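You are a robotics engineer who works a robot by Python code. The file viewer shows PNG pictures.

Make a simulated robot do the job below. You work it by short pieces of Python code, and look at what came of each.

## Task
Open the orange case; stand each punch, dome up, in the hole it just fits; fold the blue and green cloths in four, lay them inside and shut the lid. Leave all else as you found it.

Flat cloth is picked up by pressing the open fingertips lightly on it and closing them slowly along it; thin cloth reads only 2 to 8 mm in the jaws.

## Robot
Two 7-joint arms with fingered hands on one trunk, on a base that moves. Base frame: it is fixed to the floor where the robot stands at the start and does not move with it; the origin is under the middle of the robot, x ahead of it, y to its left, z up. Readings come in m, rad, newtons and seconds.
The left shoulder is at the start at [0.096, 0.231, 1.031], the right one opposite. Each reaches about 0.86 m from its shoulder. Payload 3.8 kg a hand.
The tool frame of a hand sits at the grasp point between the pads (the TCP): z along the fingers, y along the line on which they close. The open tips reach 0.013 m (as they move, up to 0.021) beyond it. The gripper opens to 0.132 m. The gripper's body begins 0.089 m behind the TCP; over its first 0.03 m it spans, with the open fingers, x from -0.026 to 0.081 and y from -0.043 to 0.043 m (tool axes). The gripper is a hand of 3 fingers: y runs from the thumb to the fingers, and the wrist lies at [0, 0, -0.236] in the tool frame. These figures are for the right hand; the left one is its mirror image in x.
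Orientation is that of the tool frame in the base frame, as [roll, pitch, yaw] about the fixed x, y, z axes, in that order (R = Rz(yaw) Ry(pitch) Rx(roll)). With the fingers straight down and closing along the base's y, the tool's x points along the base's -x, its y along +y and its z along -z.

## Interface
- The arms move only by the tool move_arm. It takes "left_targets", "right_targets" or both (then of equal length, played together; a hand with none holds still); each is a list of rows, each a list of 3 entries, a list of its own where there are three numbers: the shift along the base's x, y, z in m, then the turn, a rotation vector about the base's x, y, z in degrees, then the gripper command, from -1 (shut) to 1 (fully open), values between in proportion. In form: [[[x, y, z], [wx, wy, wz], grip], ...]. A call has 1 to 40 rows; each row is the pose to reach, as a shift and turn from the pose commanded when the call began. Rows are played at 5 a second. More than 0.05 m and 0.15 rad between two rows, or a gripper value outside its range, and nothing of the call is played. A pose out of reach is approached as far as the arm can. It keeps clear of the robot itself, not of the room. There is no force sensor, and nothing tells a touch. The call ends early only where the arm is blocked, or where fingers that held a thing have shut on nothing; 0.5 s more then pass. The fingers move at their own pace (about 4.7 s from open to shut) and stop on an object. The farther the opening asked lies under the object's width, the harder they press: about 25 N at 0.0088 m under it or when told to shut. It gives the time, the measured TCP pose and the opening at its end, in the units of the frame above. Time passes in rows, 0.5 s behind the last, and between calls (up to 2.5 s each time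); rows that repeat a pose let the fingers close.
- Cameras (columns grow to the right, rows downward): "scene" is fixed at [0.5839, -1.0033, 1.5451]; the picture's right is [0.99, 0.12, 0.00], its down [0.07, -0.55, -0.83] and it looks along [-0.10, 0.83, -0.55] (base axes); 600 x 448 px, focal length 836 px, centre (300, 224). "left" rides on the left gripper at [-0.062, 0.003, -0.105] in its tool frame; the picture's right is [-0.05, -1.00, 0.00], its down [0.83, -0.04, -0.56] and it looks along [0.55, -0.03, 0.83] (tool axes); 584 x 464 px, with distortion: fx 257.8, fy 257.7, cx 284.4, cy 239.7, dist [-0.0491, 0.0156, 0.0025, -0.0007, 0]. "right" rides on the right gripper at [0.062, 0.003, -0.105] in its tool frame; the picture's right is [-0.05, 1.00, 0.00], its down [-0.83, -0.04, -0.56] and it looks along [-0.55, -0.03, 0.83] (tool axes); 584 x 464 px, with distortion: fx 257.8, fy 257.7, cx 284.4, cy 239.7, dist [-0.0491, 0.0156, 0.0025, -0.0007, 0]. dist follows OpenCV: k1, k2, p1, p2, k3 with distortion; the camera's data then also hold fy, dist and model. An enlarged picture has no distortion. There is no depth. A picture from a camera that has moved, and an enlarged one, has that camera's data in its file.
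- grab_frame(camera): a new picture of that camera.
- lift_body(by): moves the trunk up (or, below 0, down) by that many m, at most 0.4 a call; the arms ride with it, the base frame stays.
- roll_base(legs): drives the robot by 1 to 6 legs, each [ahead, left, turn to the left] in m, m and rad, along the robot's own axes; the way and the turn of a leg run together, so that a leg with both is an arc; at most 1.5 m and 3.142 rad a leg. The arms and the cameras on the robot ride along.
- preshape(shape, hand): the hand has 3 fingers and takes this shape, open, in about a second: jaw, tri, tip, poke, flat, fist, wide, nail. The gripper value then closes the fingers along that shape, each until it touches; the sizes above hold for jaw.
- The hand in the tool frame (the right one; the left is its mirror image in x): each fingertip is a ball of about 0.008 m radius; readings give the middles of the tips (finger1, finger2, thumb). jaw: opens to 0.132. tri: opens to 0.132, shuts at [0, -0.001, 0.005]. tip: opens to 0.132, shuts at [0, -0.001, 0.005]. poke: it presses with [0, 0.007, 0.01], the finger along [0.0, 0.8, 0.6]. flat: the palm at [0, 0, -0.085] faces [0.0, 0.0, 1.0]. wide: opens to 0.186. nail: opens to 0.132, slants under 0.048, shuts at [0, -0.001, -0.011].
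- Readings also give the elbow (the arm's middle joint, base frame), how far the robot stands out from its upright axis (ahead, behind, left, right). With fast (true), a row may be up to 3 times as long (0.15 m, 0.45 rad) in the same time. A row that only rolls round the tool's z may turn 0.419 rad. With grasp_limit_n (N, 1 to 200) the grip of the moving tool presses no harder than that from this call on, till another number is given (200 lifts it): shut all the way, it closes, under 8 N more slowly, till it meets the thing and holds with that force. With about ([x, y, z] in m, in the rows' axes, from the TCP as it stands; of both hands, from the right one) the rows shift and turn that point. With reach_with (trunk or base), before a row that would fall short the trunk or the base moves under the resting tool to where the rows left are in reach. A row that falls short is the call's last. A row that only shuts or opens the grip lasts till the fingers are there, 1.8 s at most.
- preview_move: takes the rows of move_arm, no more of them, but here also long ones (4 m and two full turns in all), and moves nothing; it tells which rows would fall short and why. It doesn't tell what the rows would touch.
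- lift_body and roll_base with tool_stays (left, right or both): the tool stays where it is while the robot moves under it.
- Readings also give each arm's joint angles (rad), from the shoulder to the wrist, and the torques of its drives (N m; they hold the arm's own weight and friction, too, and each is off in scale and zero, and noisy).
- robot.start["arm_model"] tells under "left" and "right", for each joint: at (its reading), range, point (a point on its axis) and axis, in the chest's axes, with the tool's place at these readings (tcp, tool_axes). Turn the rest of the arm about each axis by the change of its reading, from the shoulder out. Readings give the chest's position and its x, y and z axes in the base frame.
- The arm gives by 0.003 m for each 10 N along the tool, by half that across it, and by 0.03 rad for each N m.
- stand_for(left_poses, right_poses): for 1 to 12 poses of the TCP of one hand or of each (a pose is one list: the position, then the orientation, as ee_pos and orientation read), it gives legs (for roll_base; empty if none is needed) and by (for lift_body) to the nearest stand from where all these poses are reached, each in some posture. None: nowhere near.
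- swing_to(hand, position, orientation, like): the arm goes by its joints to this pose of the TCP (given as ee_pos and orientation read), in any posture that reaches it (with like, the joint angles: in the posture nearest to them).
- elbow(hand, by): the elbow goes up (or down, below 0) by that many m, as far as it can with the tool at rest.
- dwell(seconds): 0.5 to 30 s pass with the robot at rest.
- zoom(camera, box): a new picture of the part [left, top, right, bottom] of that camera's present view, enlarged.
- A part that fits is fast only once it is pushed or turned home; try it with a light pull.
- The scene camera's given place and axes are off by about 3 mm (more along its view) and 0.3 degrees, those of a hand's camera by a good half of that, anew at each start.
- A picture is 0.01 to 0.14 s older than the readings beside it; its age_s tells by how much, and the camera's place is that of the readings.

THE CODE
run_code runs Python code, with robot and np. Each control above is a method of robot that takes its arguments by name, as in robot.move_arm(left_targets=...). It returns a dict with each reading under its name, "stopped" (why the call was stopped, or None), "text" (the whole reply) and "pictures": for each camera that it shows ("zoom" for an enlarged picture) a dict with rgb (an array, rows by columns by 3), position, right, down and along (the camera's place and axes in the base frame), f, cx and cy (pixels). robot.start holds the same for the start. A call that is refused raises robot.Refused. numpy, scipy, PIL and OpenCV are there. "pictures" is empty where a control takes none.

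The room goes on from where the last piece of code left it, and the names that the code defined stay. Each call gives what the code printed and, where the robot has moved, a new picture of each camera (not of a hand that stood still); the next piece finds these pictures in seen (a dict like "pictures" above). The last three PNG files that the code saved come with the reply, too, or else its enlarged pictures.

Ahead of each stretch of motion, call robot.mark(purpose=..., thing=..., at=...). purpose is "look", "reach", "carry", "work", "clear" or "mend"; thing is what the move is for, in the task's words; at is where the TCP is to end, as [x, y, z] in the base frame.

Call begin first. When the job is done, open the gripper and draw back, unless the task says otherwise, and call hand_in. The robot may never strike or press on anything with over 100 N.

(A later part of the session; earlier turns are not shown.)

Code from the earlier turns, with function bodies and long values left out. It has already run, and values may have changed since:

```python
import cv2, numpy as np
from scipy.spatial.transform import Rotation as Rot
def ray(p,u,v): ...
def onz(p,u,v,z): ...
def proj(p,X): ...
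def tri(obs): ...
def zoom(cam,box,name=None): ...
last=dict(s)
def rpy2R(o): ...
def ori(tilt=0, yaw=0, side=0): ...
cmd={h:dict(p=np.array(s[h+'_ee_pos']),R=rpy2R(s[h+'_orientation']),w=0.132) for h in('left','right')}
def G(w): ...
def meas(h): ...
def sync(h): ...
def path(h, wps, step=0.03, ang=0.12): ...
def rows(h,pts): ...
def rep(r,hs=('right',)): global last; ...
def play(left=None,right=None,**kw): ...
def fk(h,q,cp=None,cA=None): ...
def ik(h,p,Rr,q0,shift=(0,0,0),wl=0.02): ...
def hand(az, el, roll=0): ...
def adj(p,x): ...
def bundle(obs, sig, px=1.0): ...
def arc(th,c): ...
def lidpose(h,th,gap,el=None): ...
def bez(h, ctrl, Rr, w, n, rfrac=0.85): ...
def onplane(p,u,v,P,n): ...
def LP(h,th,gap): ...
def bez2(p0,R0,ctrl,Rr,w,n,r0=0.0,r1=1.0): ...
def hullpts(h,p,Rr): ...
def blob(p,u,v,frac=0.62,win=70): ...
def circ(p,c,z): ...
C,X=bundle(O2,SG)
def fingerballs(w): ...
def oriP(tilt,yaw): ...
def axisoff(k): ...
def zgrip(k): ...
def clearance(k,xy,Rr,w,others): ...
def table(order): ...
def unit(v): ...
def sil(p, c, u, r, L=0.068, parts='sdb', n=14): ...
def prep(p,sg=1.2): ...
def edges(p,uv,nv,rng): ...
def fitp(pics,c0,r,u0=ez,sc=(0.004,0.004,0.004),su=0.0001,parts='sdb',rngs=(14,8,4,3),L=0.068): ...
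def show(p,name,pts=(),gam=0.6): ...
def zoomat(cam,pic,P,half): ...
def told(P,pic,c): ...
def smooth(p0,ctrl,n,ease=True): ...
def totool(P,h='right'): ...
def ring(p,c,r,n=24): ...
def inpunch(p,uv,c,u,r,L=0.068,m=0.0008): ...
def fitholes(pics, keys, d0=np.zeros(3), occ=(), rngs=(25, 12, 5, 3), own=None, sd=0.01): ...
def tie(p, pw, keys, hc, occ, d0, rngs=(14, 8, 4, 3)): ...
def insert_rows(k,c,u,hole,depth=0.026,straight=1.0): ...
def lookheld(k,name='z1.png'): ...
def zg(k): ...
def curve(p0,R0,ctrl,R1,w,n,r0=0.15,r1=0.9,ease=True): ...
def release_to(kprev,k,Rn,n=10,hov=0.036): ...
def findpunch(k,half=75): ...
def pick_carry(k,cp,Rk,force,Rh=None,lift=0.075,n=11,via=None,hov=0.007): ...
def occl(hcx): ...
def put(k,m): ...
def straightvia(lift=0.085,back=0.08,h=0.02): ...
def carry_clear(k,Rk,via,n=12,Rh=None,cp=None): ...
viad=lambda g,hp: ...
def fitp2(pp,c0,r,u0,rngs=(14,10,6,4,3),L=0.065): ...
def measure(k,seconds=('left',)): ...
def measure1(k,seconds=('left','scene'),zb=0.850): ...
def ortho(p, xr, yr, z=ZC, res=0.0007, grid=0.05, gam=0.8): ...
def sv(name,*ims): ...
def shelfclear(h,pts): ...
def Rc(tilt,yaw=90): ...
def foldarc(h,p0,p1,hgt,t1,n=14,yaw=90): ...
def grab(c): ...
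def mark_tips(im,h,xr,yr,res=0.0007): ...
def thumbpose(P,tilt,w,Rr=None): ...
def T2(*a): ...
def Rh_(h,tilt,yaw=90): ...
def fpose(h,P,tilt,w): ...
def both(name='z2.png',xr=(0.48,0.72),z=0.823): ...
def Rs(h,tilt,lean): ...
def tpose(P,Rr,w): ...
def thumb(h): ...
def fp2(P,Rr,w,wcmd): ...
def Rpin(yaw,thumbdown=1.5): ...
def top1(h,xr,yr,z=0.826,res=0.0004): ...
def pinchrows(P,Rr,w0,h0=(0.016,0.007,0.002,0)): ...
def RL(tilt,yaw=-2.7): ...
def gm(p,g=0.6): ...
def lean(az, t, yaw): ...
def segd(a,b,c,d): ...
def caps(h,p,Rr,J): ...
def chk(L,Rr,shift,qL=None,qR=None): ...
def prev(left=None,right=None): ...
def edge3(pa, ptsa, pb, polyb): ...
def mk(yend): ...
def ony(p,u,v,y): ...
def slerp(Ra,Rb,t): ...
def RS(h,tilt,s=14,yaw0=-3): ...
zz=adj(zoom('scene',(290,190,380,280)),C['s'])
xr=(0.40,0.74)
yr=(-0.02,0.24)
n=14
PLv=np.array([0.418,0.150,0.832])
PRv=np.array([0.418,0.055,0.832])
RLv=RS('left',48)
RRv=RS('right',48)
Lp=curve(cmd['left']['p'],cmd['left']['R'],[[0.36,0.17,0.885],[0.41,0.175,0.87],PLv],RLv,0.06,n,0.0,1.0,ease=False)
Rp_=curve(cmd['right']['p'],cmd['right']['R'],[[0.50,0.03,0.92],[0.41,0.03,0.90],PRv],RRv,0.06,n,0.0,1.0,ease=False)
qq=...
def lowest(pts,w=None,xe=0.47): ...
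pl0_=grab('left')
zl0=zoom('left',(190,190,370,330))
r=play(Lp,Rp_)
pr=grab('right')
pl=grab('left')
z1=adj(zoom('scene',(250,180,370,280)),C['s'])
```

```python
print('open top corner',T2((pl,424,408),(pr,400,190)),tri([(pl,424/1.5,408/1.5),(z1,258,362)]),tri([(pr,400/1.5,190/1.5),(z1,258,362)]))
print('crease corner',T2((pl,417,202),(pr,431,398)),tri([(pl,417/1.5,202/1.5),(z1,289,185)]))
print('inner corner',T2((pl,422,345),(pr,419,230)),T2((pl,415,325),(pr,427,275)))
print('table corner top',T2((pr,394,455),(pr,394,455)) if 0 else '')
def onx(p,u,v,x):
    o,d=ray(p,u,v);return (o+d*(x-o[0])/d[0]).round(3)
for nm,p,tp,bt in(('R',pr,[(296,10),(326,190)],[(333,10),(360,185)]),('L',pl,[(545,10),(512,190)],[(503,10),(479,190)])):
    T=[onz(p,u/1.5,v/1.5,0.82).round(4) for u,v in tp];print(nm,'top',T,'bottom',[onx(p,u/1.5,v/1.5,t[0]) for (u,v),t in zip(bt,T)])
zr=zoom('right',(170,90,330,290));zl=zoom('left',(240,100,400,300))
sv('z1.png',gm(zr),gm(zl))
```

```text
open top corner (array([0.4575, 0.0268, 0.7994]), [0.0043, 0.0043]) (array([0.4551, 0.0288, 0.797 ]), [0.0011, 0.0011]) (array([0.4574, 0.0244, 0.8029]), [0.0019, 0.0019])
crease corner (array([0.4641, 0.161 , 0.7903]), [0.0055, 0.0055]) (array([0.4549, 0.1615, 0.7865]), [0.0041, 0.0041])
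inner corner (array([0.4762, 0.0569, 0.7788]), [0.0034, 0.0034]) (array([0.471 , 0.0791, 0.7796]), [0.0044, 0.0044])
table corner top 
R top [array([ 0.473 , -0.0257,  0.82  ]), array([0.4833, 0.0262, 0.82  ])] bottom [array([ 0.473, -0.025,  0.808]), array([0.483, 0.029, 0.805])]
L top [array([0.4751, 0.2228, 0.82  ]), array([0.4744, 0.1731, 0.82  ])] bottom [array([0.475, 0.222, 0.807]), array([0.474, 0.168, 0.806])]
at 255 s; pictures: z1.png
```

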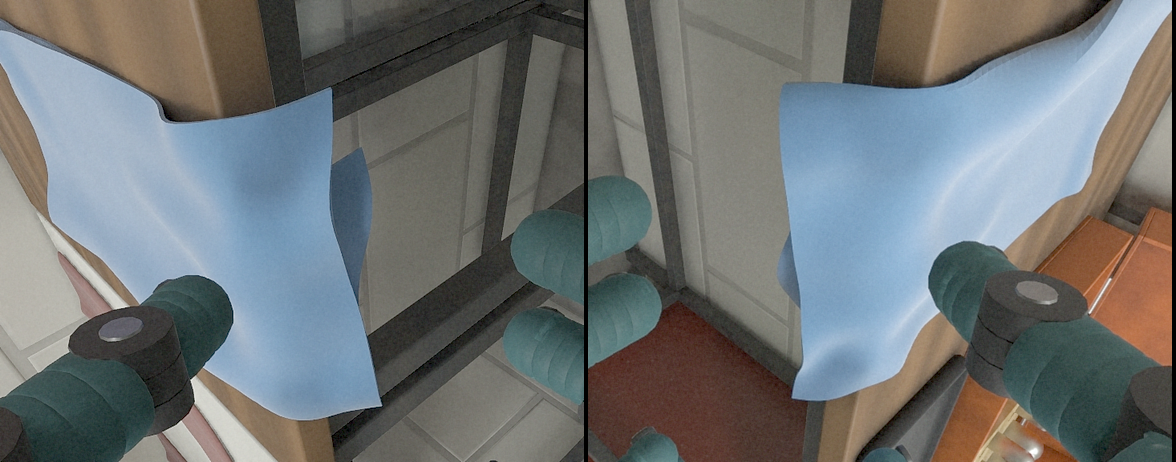

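```python
def crop(p,box,k=4,g=0.5):
    im=(255*(p['rgb']/255.)**g).astype(np.uint8)[box[1]:box[3],box[0]:box[2]];return cv2.resize(im,None,fx=k,fy=k,interpolation=cv2.INTER_CUBIC)
sv('z1.png',crop(pl0_,(340,170,584,290),4))
za=zoom('left',(250,0,400,150));zb=zoom('right',(170,0,320,150));sv('z2.png',gm(za,0.5),gm(zb,0.5))
print(pl0_['position'],pl['position'],pr['position'])
```

```text
[0.2749 0.0686 0.9646] [0.3548 0.2386 0.888 ] [ 0.3465 -0.0281  0.887 ]
at 255 s; pictures: z1.png, z2.png
```

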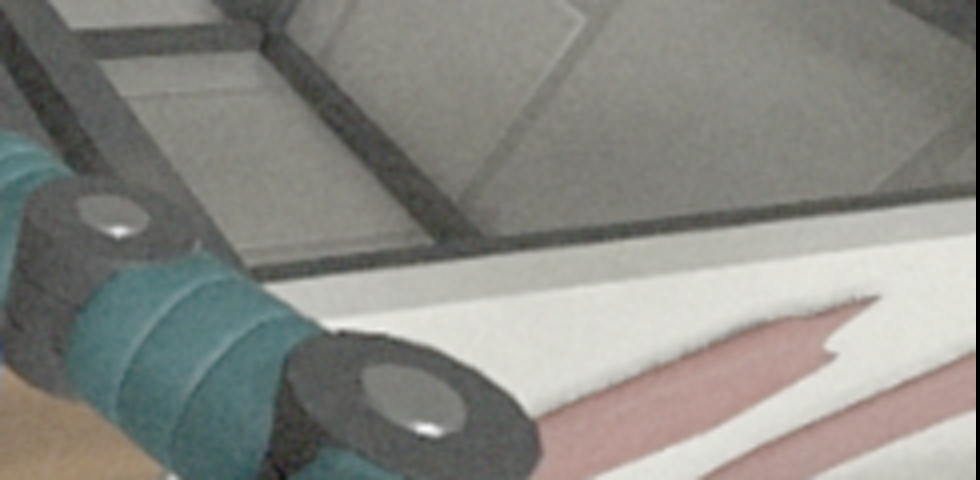

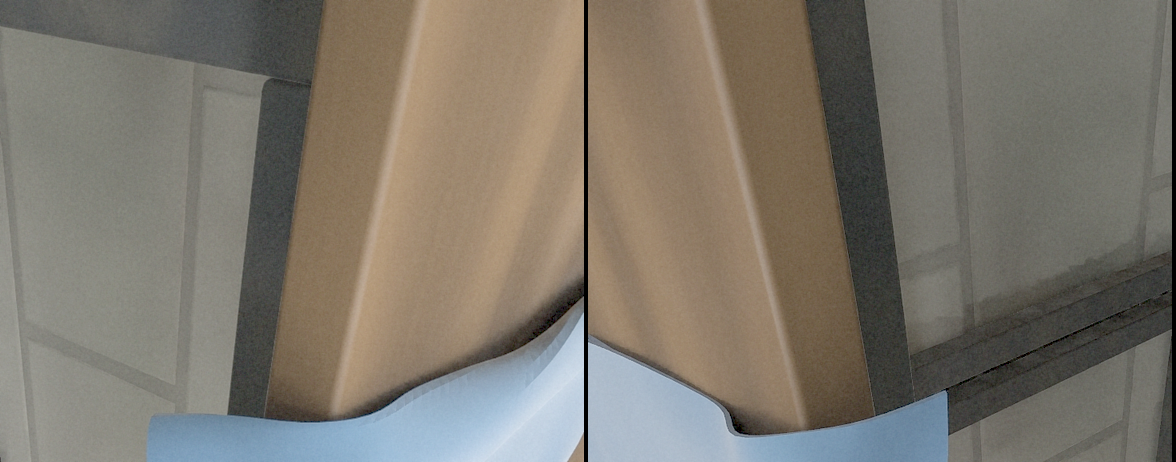

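```python
def fpos(F,Rr,w): return (np.array(F,float)-Rr.apply([0,w/2+0.008,0.005]),Rr,w)
def scoop(h,tilt,y,xe):
    Rr=RS(h,tilt);R0=cmd[h]['R'];p0=cmd[h]['p']
    a=fpos([xe-0.04,y,0.766],Rr,0.066)
    pts=curve(p0,R0,[a[0]],Rr,0.066,6,0,1,ease=False)
    pts+=[fpos([xe+dx,y,z],Rr,w) for dx,z,w in[(-0.015,0.764,0.068),(0.008,0.766,0.068),(0.007,0.780,0.06),(-0.004,0.790,0.05),(-0.012,0.802,0.038),(-0.014,0.814,0.026),(-0.014,0.820,0.014),(-0.014,0.822,0.0)]]
    return pts
for tilt in (68,75,85):
    Lp=scoop('left',tilt,0.143,0.478);Rp_=scoop('right',tilt,0.068,0.477);print(tilt);prev(Lp,Rp_)
    qq=(None,None)
    for a,b in [list(zip(Lp,Rp_))[i] for i in(2,5,7,13)]: qq=chk(a,b,(0,0,0),*qq)
```

```text
68
every row is in reach
L [ 2.02  1.13 -1.7   2.44  0.25 -1.31 -1.19] 0.0 0.0 el [0.28 0.49 1.04] | R [ 2.09  0.88 -1.7   2.35 -2.78  1.53  2.08] 0.0 0.0 el [ 0.31 -0.26  1.04] gap 0.038 shelf 0.441
L [ 1.74  1.07 -1.57  2.38 -0.06 -1.38 -1.29] 0.0 0.0 el [0.27 0.5  0.97] | R [ 2.54  0.51 -2.33  2.27 -2.84  1.49  2.72] 0.0 0.0 el [ 0.31 -0.12  1.14] gap 0.029 shelf 0.453
L [ 1.68  1.07 -1.44  2.23 -0.01 -1.22 -1.39] 0.0 0.0 el [0.26 0.5  0.96] | R [ 2.63  0.45 -2.47  2.12 -2.84  1.29  2.82] 0.0 0.0 el [ 0.29 -0.1   1.17] gap 0.029 shelf 0.415
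L [ 1.64  1.09 -1.34  2.38  0.03 -1.35 -1.45] 0.0 0.0 el [0.26 0.51 0.96] | R [ 2.51  0.65 -2.21  2.27 -2.84  1.46  2.55] 0.0 0.0 el [ 0.31 -0.16  1.14] gap 0.029 shelf 0.427
75
every row is in reach
L [ 1.98  1.11 -1.71  2.46  0.15 -1.36 -1.17] 0.0 0.0 el [0.28 0.49 1.03] | R [ 2.17  0.83 -1.83  2.36 -2.84  1.56  2.19] 0.0 0.0 el [ 0.32 -0.24  1.06] gap 0.038 shelf 0.449
L [ 1.63  1.04 -1.55  2.38 -0.28 -1.43 -1.32] 0.0 0.0 el [0.26 0.5  0.94] | R [ 2.57  0.34 -2.44  2.25 -2.84  1.63  2.87] 0.0 0.0 el [ 0.3  -0.07  1.14] gap 0.029 shelf 0.467
L [ 1.57  1.04 -1.4   2.24 -0.22 -1.26 -1.4 ] 0.0 0.0 el [0.26 0.5  0.93] | R [ 2.63  0.3  -2.55  2.12 -2.84  1.44  2.95] 0.0 0.01 el [ 0.29 -0.06  1.16] gap 0.029 shelf 0.429
L [ 1.49  1.05 -1.28  2.37 -0.19 -1.36 -1.51] 0.0 0.0 el [0.24 0.51 0.92] | R [ 2.62  0.41 -2.43  2.25 -2.84  1.55  2.83] 0.0 0.0 el [ 0.29 -0.09  1.16] gap 0.029 shelf 0.439
85
every row is in reach
L [ 1.92  1.09 -1.72  2.47 -0.   -1.44 -1.18] 0.0 0.0 el [0.28 0.49 1.01] | R [ 2.46  0.64 -2.19  2.36 -2.84  1.57  2.56] 0.0 0.0 el [ 0.31 -0.16  1.13] gap 0.038 shelf 0.46
L [ 1.47  1.   -1.52  2.34 -0.58 -1.45 -1.38] 0.0 0.0 el [0.24 0.5  0.9 ] | R [ 2.51  0.2  -2.51  2.21 -2.84  1.85  2.95] 0.0 0.0 el [ 0.3  -0.03  1.11] gap 0.029 shelf 0.486
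L [ 1.39  0.99 -1.33  2.21 -0.53 -1.26 -1.43] 0.0 0.0 el [0.23 0.51 0.88] | R [ 2.54  0.22 -2.55  2.08 -2.84  1.69  2.94] 0.002 0.03 el [ 0.3  -0.04  1.12] gap 0.029 shelf 0.449
L [ 1.28  0.98 -1.19  2.32 -0.5  -1.3  -1.58] 0.0 0.0 el [0.22 0.51 0.86] | R [ 2.59  0.24 -2.52  2.2  -2.84  1.75  2.95] 0.0 0.0 el [ 0.29 -0.04  1.14] gap 0.029 shelf 0.454
at 255 s; pictures: scene
```

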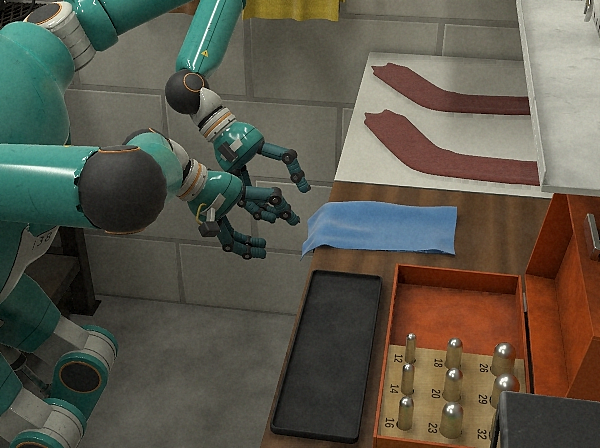

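```python
def scoop(h,Rr,y,xe,first=True):
    a=fpos([xe-0.045,y,0.765],Rr,0.078)
    pts=curve(cmd[h]['p'],cmd[h]['R'],[a[0]],Rr,0.078,5,0,1,ease=False) if first else []
    pts+=[fpos([xe+dx,y,z],Rr,w) for dx,z,w in[(-0.018,0.762,0.078),(0.006,0.762,0.078),(0.009,0.766,0.077),(0.007,0.777,0.073),(-0.002,0.787,0.068),(-0.011,0.796,0.063),(-0.014,0.807,0.058),(-0.014,0.817,0.053)]]
    return pts
RLs=RS('left',76,14);RRs=RS('right',70,20)
Lp=scoop('left',RLs,0.143,0.480);Rp_=scoop('right',RRs,0.068,0.477);prev(Lp,Rp_)
qq=(None,None)
for a,b in [list(zip(Lp,Rp_))[i] for i in(2,5,7,12)]: qq=chk(a,b,(0,0,0),*qq)
robot.mark(purpose='reach',thing='blue cloth',at=list(map(float,Lp[-1][0])))
r=play(Lp,Rp_)
pr=grab('right');pl=grab('left');z1=adj(zoom('scene',(260,170,380,280)),C['s'])
sv('s.png',gm(z1)); show(pl,'l.png');show(pr,'r.png')
```

```text
right hand would fall short: row 4, 5, 6, 7, 8, 9, 10, 11, 12, 13 (row 4: joint 5 at its end (1 is at the shoulder); short by 0.006 m and 0.07 rad; another posture of the arm reaches the last pose; with reach_with the robot looks for a place from which the rows are in reach)
L [ 1.95  1.09 -1.72  2.46  0.05 -1.4  -1.17] 0.0 0.0 el [0.28 0.49 1.02] | R [ 2.56  0.68 -2.26  2.36 -2.84  1.34  2.61] 0.0 0.0 el [ 0.3  -0.17  1.16] gap 0.046 shelf 0.453
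L [ 1.66  1.05 -1.55  2.31 -0.27 -1.36 -1.3 ] 0.0 0.0 el [0.26 0.5  0.95] | R [ 2.7   0.32 -2.54  2.2  -2.84  1.35  2.98] 0.005 0.07 el [ 0.28 -0.06  1.18] gap 0.046 shelf 0.448
L [ 1.58  1.04 -1.4   2.23 -0.23 -1.26 -1.39] 0.0 0.0 el [0.26 0.5  0.93] | R [ 2.7   0.35 -2.55  2.13 -2.84  1.27  2.95] 0.007 0.09 el [ 0.28 -0.07  1.18] gap 0.046 shelf 0.426
L [ 1.54  1.06 -1.27  2.37 -0.14 -1.35 -1.51] 0.0 0.0 el [0.25 0.51 0.93] | R [ 2.83  0.38 -2.55  2.27 -2.84  1.28  2.98] 0.004 0.05 el [ 0.26 -0.07  1.22] gap 0.046 shelf 0.421
left [0.4371, 0.1454, 0.816] [-1.906, -0.084, -1.853] w 0.0767 elbow [0.296, 0.4563, 1.0531] q [2.14, 1.007, -2.012, 2.438, -0.082, -1.473, -0.958] tq [8.75, 3.74, 4.08, 2.47, -0.88, -0.24, -0.09]
right [0.4349, 0.0624, 0.8188] [-2.04, 0.143, -1.344] w 0.0759 elbow [0.299, -0.1659, 1.1649] q [2.595, 0.665, -2.297, 2.36, -2.862, 1.342, 2.653] tq [12.5, 3.04, 3.9, -0.92, -0.36, 0.67, -0.11]
stopped None clock 257.0
 err left [-0.0326  0.0014 -0.0356] [0.18 5.78 0.03]
 err right [-0.0354 -0.0035 -0.0322] [-0.55  8.05 -1.84]
at 257 s; pictures: scene, right, left, s.png, l.png, r.png
```

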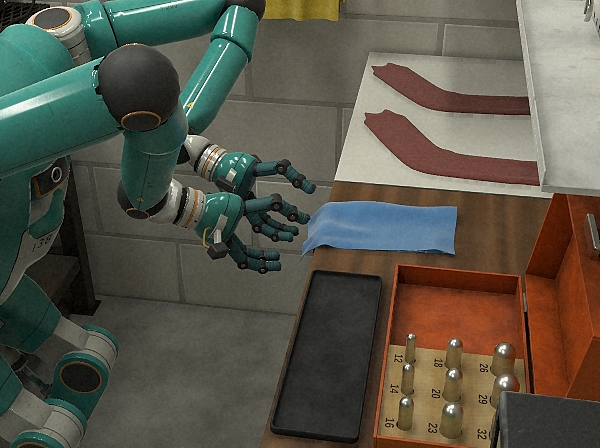

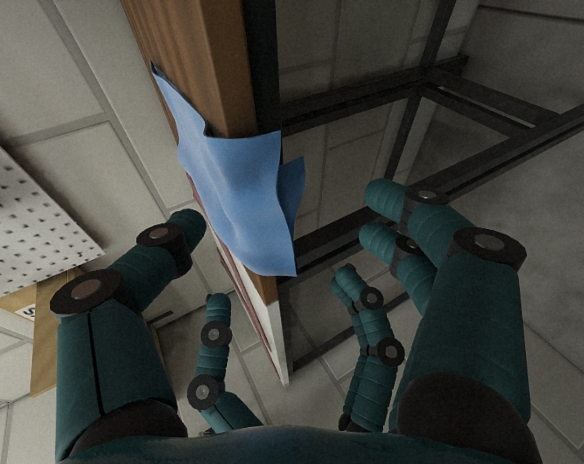

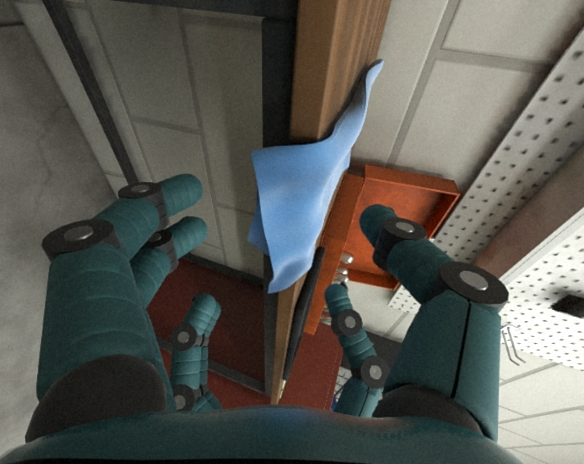

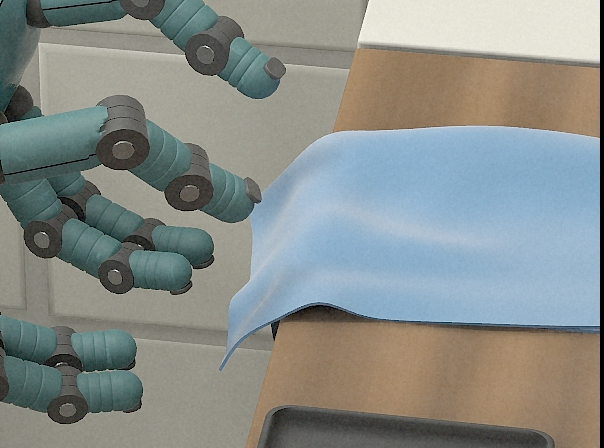

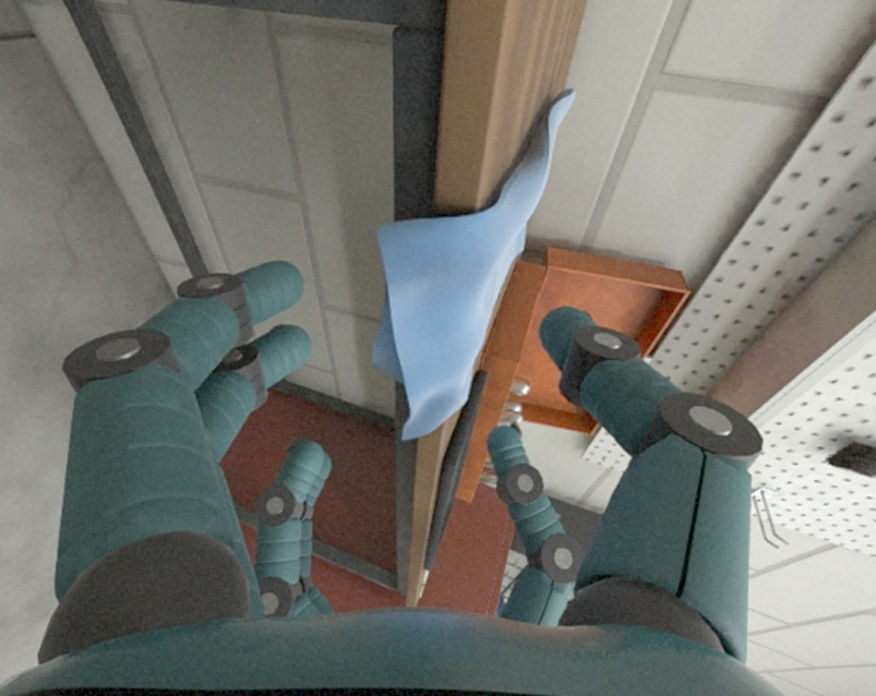

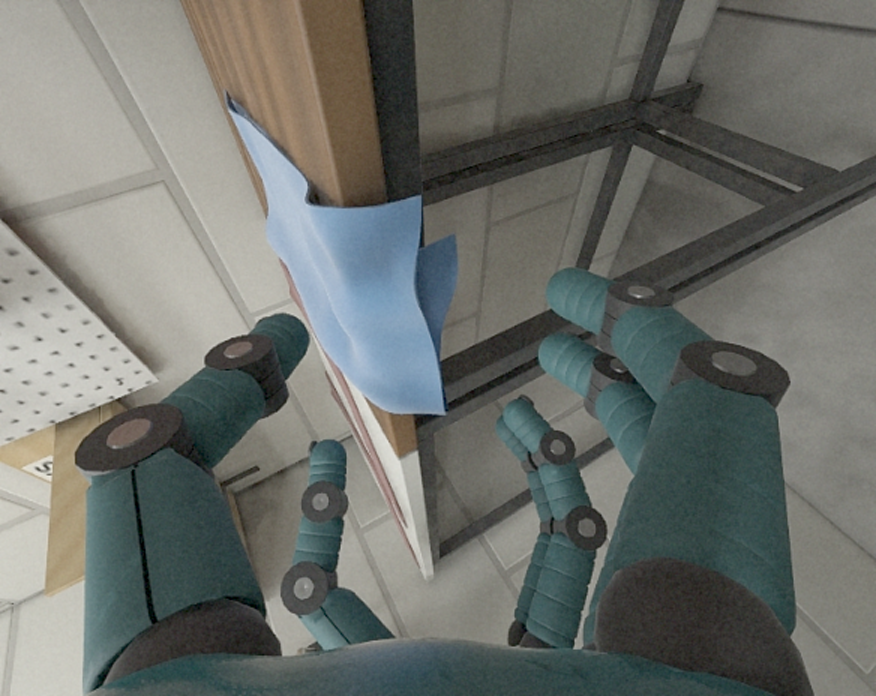

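```python
print(r['text'][:1800])
print(Lp[3][0],Rp_[3][0])
```

```text
clock: 257.0
left_ee_pos: [0.4371, 0.1454, 0.816]
left_orientation: [-1.906, -0.084, -1.853]
left_grip_width: 0.0767
left_shape: jaw
left_fingertips: [[-0.0124, 0.0461, 0.0054], [0.0123, 0.0471, 0.0047], [-0.0002, -0.0482, 0.0038]]
left_joint angles: [2.14, 1.007, -2.012, 2.438, -0.082, -1.473, -0.958]
left_joint torques: [8.75, 3.74, 4.08, 2.47, -0.88, -0.24, -0.09]
left_elbow: [0.296, 0.4563, 1.0531]
right_ee_pos: [0.4349, 0.0624, 0.8188]
right_orientation: [-2.04, 0.143, -1.344]
right_grip_width: 0.0759
right_shape: tip
right_fingertips: [[0.0115, 0.046, 0.005], [-0.0116, 0.0451, 0.0051], [-0.0001, -0.0475, 0.0043]]
right_joint angles: [2.595, 0.665, -2.297, 2.36, -2.862, 1.342, 2.653]
right_joint torques: [12.5, 3.04, 3.9, -0.92, -0.36, 0.67, -0.11]
right_elbow: [0.299, -0.1659, 1.1649]
right hand out of reach, approached as far as the arm can: row 4 (row 4: joint 5 at its end (1 is at the shoulder); short by 0.006 m and 0.07 rad)
left joints allow a turn about the tool's z of: [2.618, -6.109]
right joints allow a turn about the tool's z of: [0.524, -5.934]
trunk travel left (down, up): [-0.313, 0.169]
robot x, y, heading: [-0.0892, 0.0801, 0.001]
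stands out: [0.56, 0.29, 0.45, 0.32]
chest position: [-0.0397, 0.0806, 1.0133]
chest axes: [[0.8504, 0.0012, -0.5262], [-0.0016, 1.0, -0.0003], [0.5262, 0.0011, 0.8504]]
[0.437  0.1451 0.8158] [0.4384 0.0635 0.815 ]
at 257 s; pictures: none, as the robot has not moved
```

```python
cmd['left']=dict(p=Lp[3][0].copy(),R=Lp[3][1],w=0.078);sync('right');cmd['right']['w']=0.078
def ok(left=None,right=None):
    n=max(len(x) for x in(left,right) if x)
    a={h+'_targets':rows(h,list(x)+[x[-1]]*(n-len(x))) for h,x in(('left',left),('right',right)) if x}
    t=robot.preview_move(**a)['text'];g='every row is in reach' in t
    print('\n'.join(l for l in t.split('\n') if 'fingertips at' not in l));return g
def scoop(h,Rr,y,xe,n0=2):
    a=fpos([xe-0.04,y,0.763],Rr,0.078)
    pts=curve(cmd[h]['p'],cmd[h]['R'],[a[0]],Rr,0.078,n0,0,1,ease=False) if n0 else []
    pts+=[fpos([xe+dx,y,z],Rr,w) for dx,z,w in[(-0.018,0.762,0.078),(0.006,0.762,0.078),(0.009,0.766,0.077),(0.007,0.777,0.073),(-0.002,0.787,0.068),(-0.011,0.796,0.063),(-0.014,0.807,0.058),(-0.014,0.817,0.053)]]
    return pts
for tr,sr,sl in [(68,12,16),(70,8,20),(72,5,22),(75,0,26)]:
    RLs=RS('left',76,sl);RRs=RS('right',tr,sr);print(tr,sr,sl)
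    Lp=scoop('left',RLs,0.143,0.480,3);Rp_=scoop('right',RRs,0.068,0.477,3);ok(Lp,Rp_)
    qq=chk(Lp[5],Rp_[5],(0,0,0))
```

```text
68 12 16
every row is in reach
L [ 1.84  1.08 -1.71  2.24 -0.24 -1.26 -1.17] 0.0 0.0 el [0.28 0.49 0.99] | R [ 2.47  0.63 -2.23  2.13 -2.84  1.38  2.52] 0.0 0.0 el [ 0.31 -0.16  1.13] gap 0.032 shelf 0.425
70 8 20
every row is in reach
L [ 1.84  1.13 -1.71  2.24 -0.29 -1.14 -1.14] 0.0 0.0 el [0.27 0.51 0.99] | R [ 2.33  0.66 -2.06  2.11 -2.84  1.53  2.36] 0.0 0.0 el [ 0.32 -0.18  1.09] gap 0.031 shelf 0.424
72 5 22
every row is in reach
L [ 1.83  1.15 -1.72  2.23 -0.32 -1.08 -1.12] 0.0 0.0 el [0.26 0.51 1.  ] | R [ 2.32  0.6  -2.06  2.08 -2.81  1.61  2.37] 0.0 0.0 el [ 0.33 -0.16  1.08] gap 0.028 shelf 0.423
75 0 26
every row is in reach
L [ 1.82  1.19 -1.72  2.22 -0.38 -0.97 -1.08] 0.0 0.0 el [0.26 0.52 1.  ] | R [ 2.36  0.49 -2.11  2.03 -2.72  1.7   2.45] 0.0 0.0 el [ 0.32 -0.12  1.09] gap 0.024 shelf 0.421
at 257 s; pictures: scene
```

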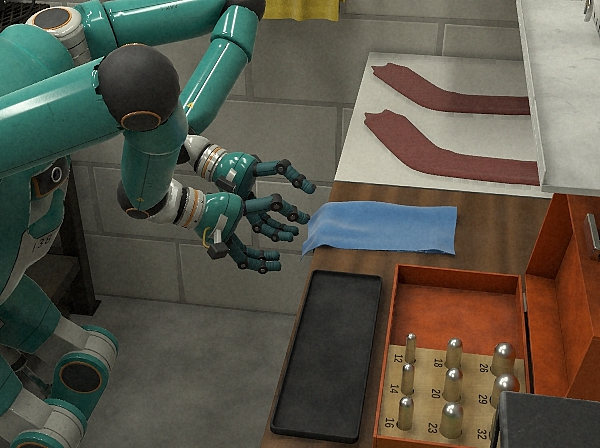

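```python
RLs=RS('left',76,20);RRs=RS('right',70,8)
Lp=scoop('left',RLs,0.143,0.480,3);Rp_=scoop('right',RRs,0.068,0.477,3)
robot.mark(purpose='reach',thing='blue cloth',at=list(map(float,Lp[-1][0])))
r=play(Lp[:4],Rp_[:4])
pr=grab('right');pl=grab('left');z1=adj(zoom('scene',(260,170,380,280)),C['s'])
sv('s.png',gm(z1)); show(pl,'l.png');show(pr,'r.png')
```

```text
left [0.4695, 0.1442, 0.8091] [-1.801, -0.084, -1.96] w 0.0767 elbow [0.289, 0.472, 1.044] q [2.108, 1.051, -2.073, 2.314, -0.321, -1.307, -0.904] tq [8.91, 3.35, 4.27, 2.08, -0.88, -0.37, -0.08]
right [0.4697, 0.0658, 0.8079] [-1.922, 0.047, -1.495] w 0.0759 elbow [0.319, -0.143, 1.1111] q [2.436, 0.569, -2.171, 2.182, -2.768, 1.574, 2.519] tq [14.26, 3.42, 4.44, -0.99, -0.41, 0.66, -0.08]
stopped None clock 258.3
 err left [ 0.0006 -0.0002  0.0004] [-0.06  0.03  0.15]
 err right [-0.0007 -0.0009  0.    ] [-0.06  0.3  -0.17]
at 258 s; pictures: scene, right, left, s.png, l.png, r.png
```

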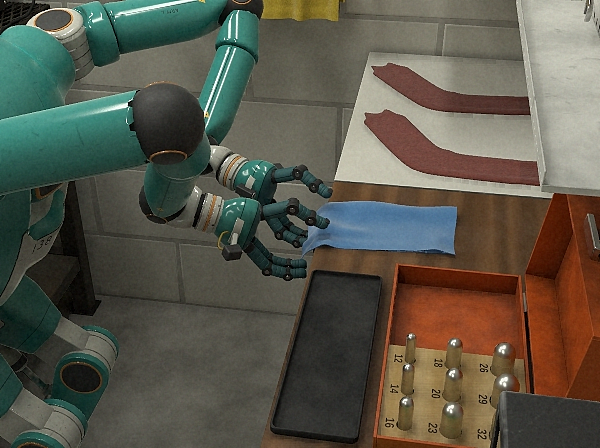

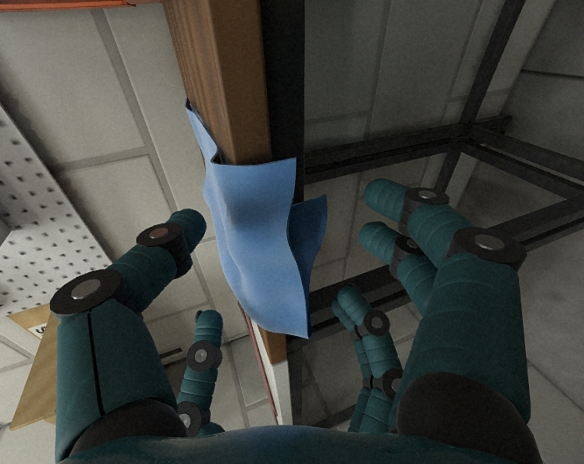

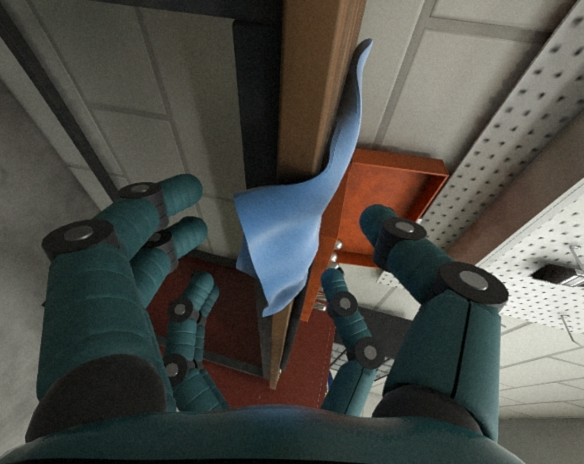

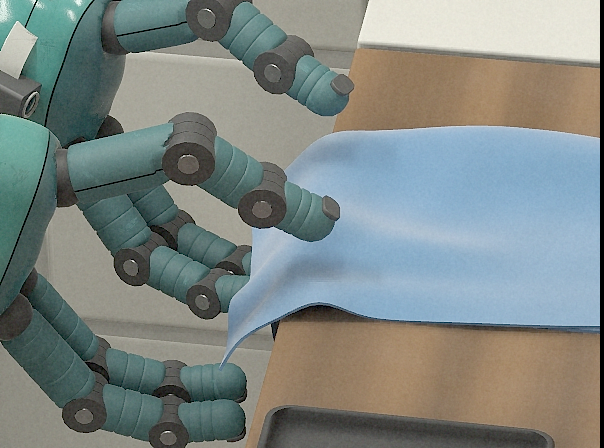

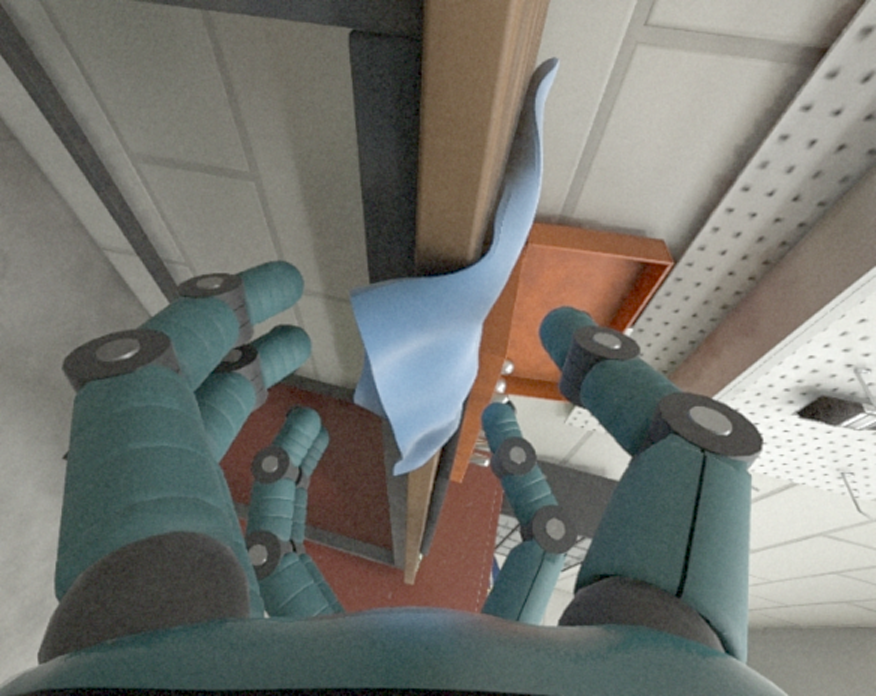

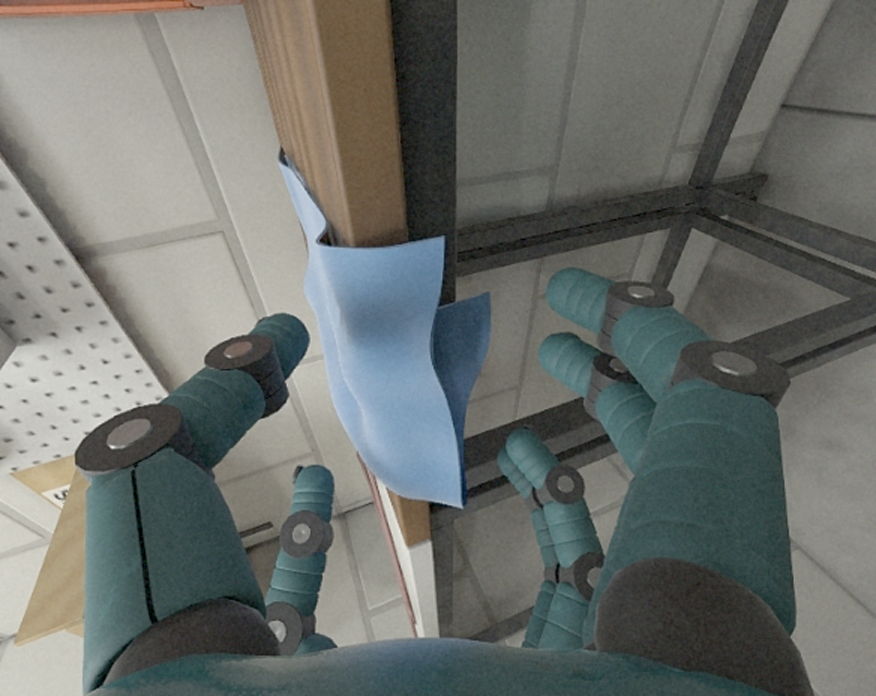

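```python
dY=np.array([0.042,1,0]);dY/=np.linalg.norm(dY);dX=np.array([dY[1],-dY[0],0])
def line2(obs,y0):
    A=[];b=[]
    for p,u,v in obs:
        o,d=ray(p,u,v);o2=np.array([o@dX,o[2]]);d2=np.array([d@dX,d[2]]);n_=np.array([-d2[1],d2[0]]);n_/=np.linalg.norm(n_);A.append(n_);b.append(n_@o2)
    s_=np.linalg.lstsq(np.array(A),np.array(b),rcond=None)[0]
    return round((s_[0]-y0*dX[1])/dX[0],4),round(s_[1],4)
print('L apron',line2([(za,230,410),(pl,369/1.5,280/1.5)],0.143),'wood bottom',line2([(za,266,410),(pl,416/1.5,255/1.5)],0.143),'top',line2([(za,337,410),(pl,473/1.5,255/1.5)],0.143))
print('R apron',line2([(zb,913-588,385),(pr,456/1.5,200/1.5)],0.068),'wood bottom',line2([(zb,873-588,410),(pr,406/1.5,230/1.5)],0.068),'top',line2([(zb,803-588,420),(pr,343/1.5,230/1.5)],0.068))
zr=zoom('right',(190,80,350,240));zl=zoom('left',(210,80,370,240));sv('z1.png',gm(zr,0.5),gm(zl,0.5))
```

```text
L apron (np.float64(0.4962), np.float64(0.7791)) wood bottom (np.float64(0.4778), np.float64(0.8022)) top (np.float64(0.4788), np.float64(0.818))
R apron (np.float64(0.4973), np.float64(0.7855)) wood bottom (np.float64(0.4786), np.float64(0.8089)) top (np.float64(0.4743), np.float64(0.8264))
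at 258 s; pictures: z1.png
```

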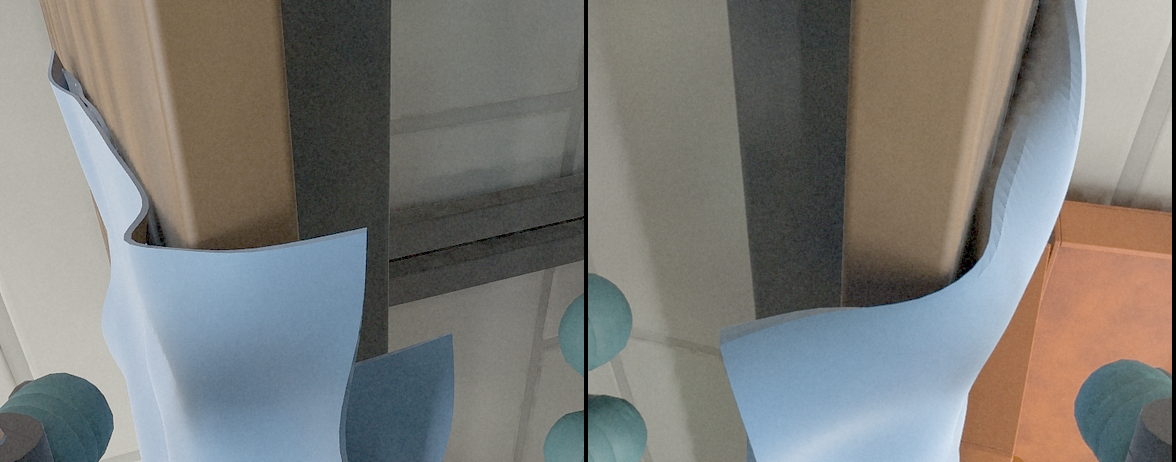

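```python
ws=[0.078,0.077,0.073,0.068,0.063,0.058,0.053]
Lp=[fpos([x,0.143,z],RLs,w) for (x,z),w in zip([(0.476,0.765),(0.479,0.773),(0.476,0.783),(0.469,0.790),(0.464,0.798),(0.462,0.807),(0.462,0.816)],ws)]
Rp_=[fpos([x,0.068,z],RRs,w) for (x,z),w in zip([(0.482,0.766),(0.486,0.772),(0.484,0.783),(0.475,0.793),(0.466,0.802),(0.463,0.812),(0.463,0.821)],ws)]
if ok(Lp,Rp_):
    r=play(Lp,Rp_)
    pr=grab('right');pl=grab('left');z1=adj(zoom('scene',(260,170,380,280)),C['s'])
    sv('s.png',gm(z1)); show(pl,'l.png');show(pr,'r.png')
```

```text
every row is in reach
left [0.4657, 0.1448, 0.8506] [-1.801, -0.084, -1.96] w 0.0497 elbow [0.2789, 0.4801, 1.075] q [2.201, 1.107, -2.051, 2.388, -0.225, -1.286, -0.941] tq [8.56, 3.48, 4.03, 1.73, -1.1, -0.37, -0.06]
right [0.4698, 0.0657, 0.8549] [-1.915, 0.047, -1.496] w 0.0527 elbow [0.307, -0.1569, 1.147] q [2.527, 0.635, -2.126, 2.236, -2.698, 1.546, 2.466] tq [13.19, 3.26, 4.4, -1.47, -0.59, 0.76, -0.04]
stopped None clock 260.1
 err left [-0.0002  0.0003 -0.    ] [-0.06  0.03  0.15]
 err right [-0.0003 -0.0012 -0.0002] [-0.03 -0.1  -0.24]
at 260 s; pictures: scene, right, left, s.png, l.png, r.png
```

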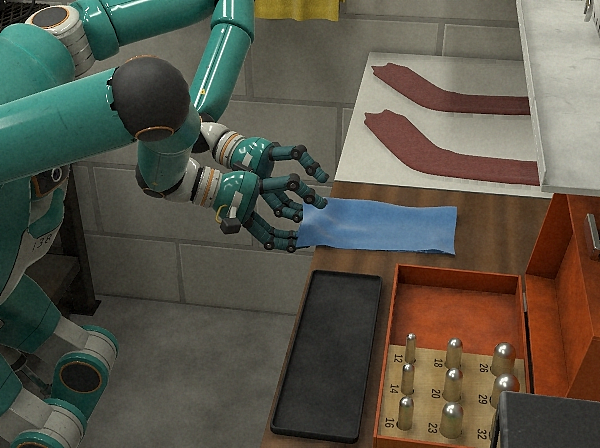

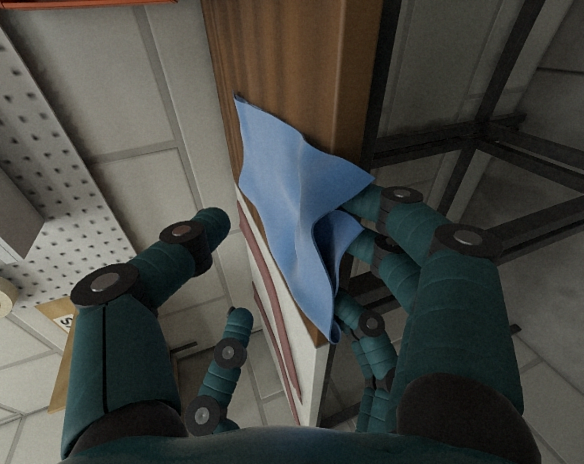

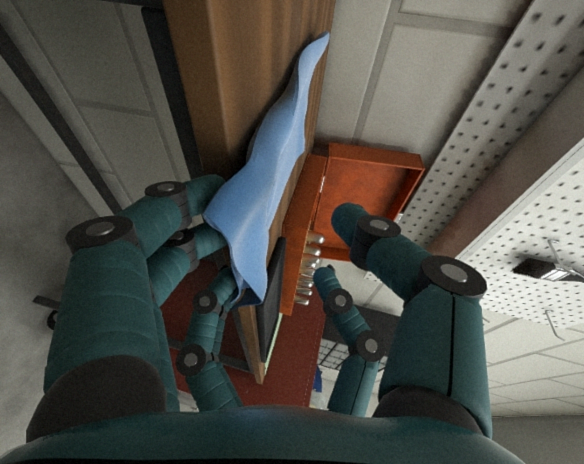

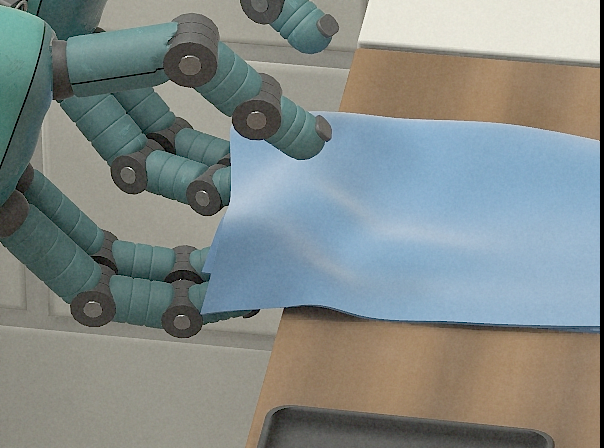

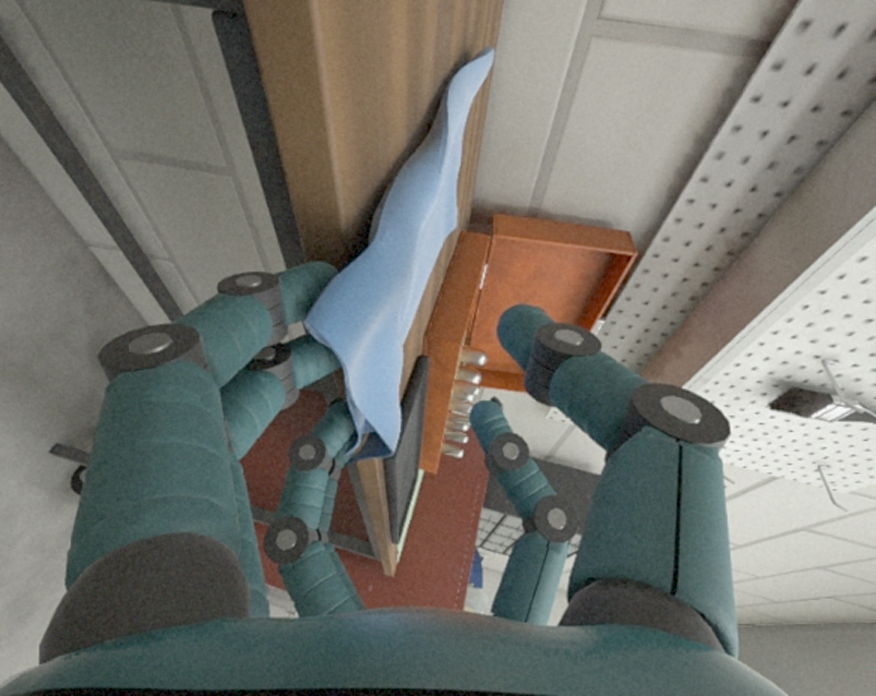

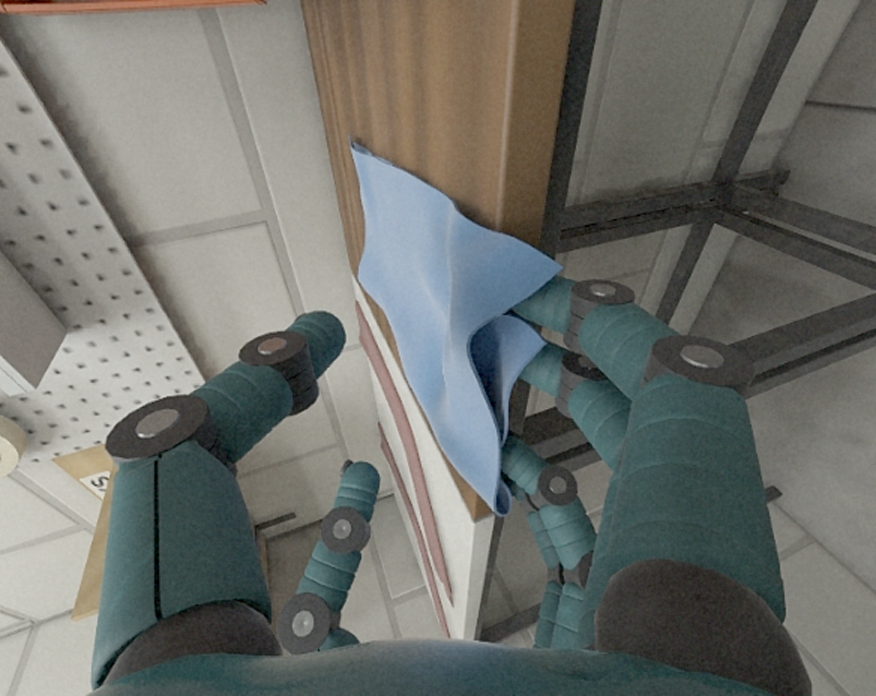

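```python
zr=zoom('right',(280,150,410,290));zl=zoom('left',(180,160,300,320));zs_=adj(zoom('scene',(280,210,340,265)),C['s'])
sv('z1.png',gm(zr,0.5),gm(zl,0.5));sv('z2.png',gm(zs_))
print(tri([(pr,561/1.5,267/1.5),(z1,202,314)]),tri([(pr,545/1.5,343/1.5),(z1,202,272)]))
p,Rr=meas('right');print([(p+Rr.apply(t)).round(3) for t in last['right_fingertips']])
p,Rr=meas('left');print([(p+Rr.apply(t)).round(3) for t in last['left_fingertips']]);print(tri([(pl,305/1.5,323/1.5),(z1,231,122)]))
```

```text
(array([0.4493, 0.0372, 0.8206]), [0.0035, 0.0035]) (array([0.4461, 0.0577, 0.8253]), [0.0031, 0.0031])
[array([0.464, 0.055, 0.821]), array([0.462, 0.078, 0.822]), array([0.486, 0.066, 0.886])]
[array([0.467, 0.154, 0.816]), array([0.457, 0.133, 0.819]), array([0.478, 0.143, 0.881])]
(array([0.4446, 0.1653, 0.823 ]), [0.0011, 0.0011])
at 260 s; pictures: z1.png, z2.png
```

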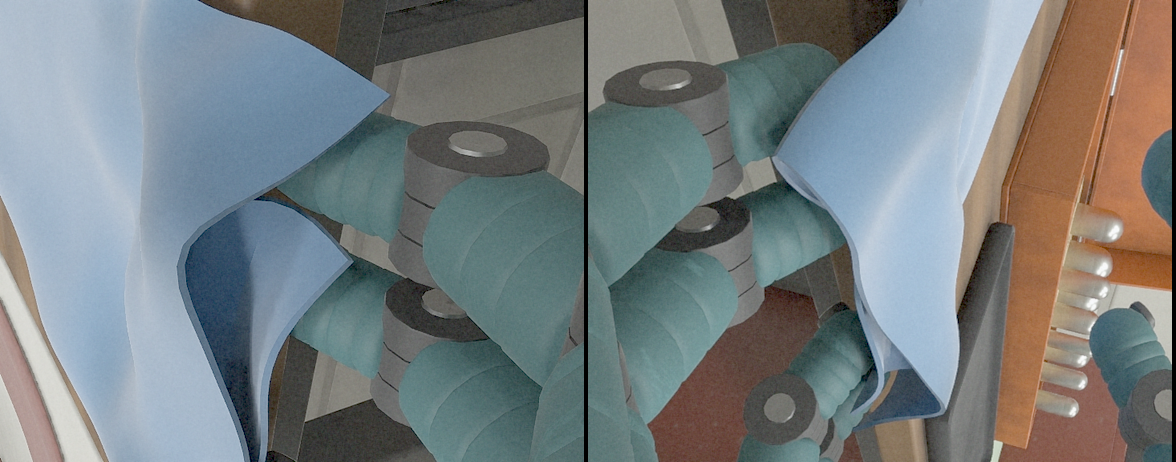

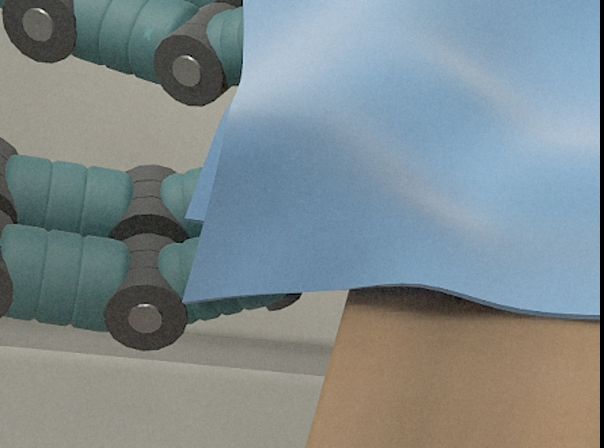

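```python
ws=[0.047,0.0415,0.036,0.0305,0.025,0.0195,0.014,0.0085]
Lp=[fpos([0.463,0.143,0.817+0.0005*i],RLs,w) for i,w in enumerate(ws)];Rp_=[fpos([0.464,0.069,0.822+0.0005*i],RRs,w) for i,w in enumerate(ws)]
Lp+=[(Lp[-1][0],RLs,0.0)]*2;Rp_+=[(Rp_[-1][0],RRs,0.0)]*2
if ok(Lp,Rp_):
    r=play(Lp,Rp_,grasp_limit_n=18)
    print(r['left_fingertips'],r['right_fingertips'])
    zr=zoom('right',(210,130,380,330));zl=zoom('left',(200,130,370,330));z1=adj(zoom('scene',(260,170,380,280)),C['s'])
    sv('z1.png',gm(zr,0.5),gm(zl,0.5));sv('s.png',gm(z1))
```

```text
every row is in reach
left [0.4613, 0.1447, 0.8331] [-1.801, -0.084, -1.96] w 0.0 elbow [0.2839, 0.4771, 1.0611] q [2.15, 1.084, -2.058, 2.375, -0.274, -1.314, -0.934] tq [8.61, 3.56, 4.03, 1.89, -0.8, -0.63, -0.04]
right [0.4633, 0.0677, 0.8389] [-1.914, 0.047, -1.494] w 0.0054 elbow [0.311, -0.1462, 1.1361] q [2.499, 0.595, -2.142, 2.232, -2.716, 1.578, 2.501] tq [13.47, 3.64, 3.94, -1.13, -0.3, 0.83, -0.05]
stopped None clock 263.5
 err left [-0.0002 -0.0001 -0.0004] [-0.06  0.03  0.15]
 err right [-0.0002 -0.0006  0.0002] [-0.02 -0.16 -0.13]
[[-0.0118, 0.0059, 0.0058], [0.0116, 0.0072, 0.0075], [0.0011, -0.0091, 0.0051]] [[0.0122, 0.0082, 0.0043], [-0.0117, 0.0101, 0.0041], [0.0001, -0.005, 0.0016]]
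at 264 s; pictures: scene, right, left, z1.png, s.png
```

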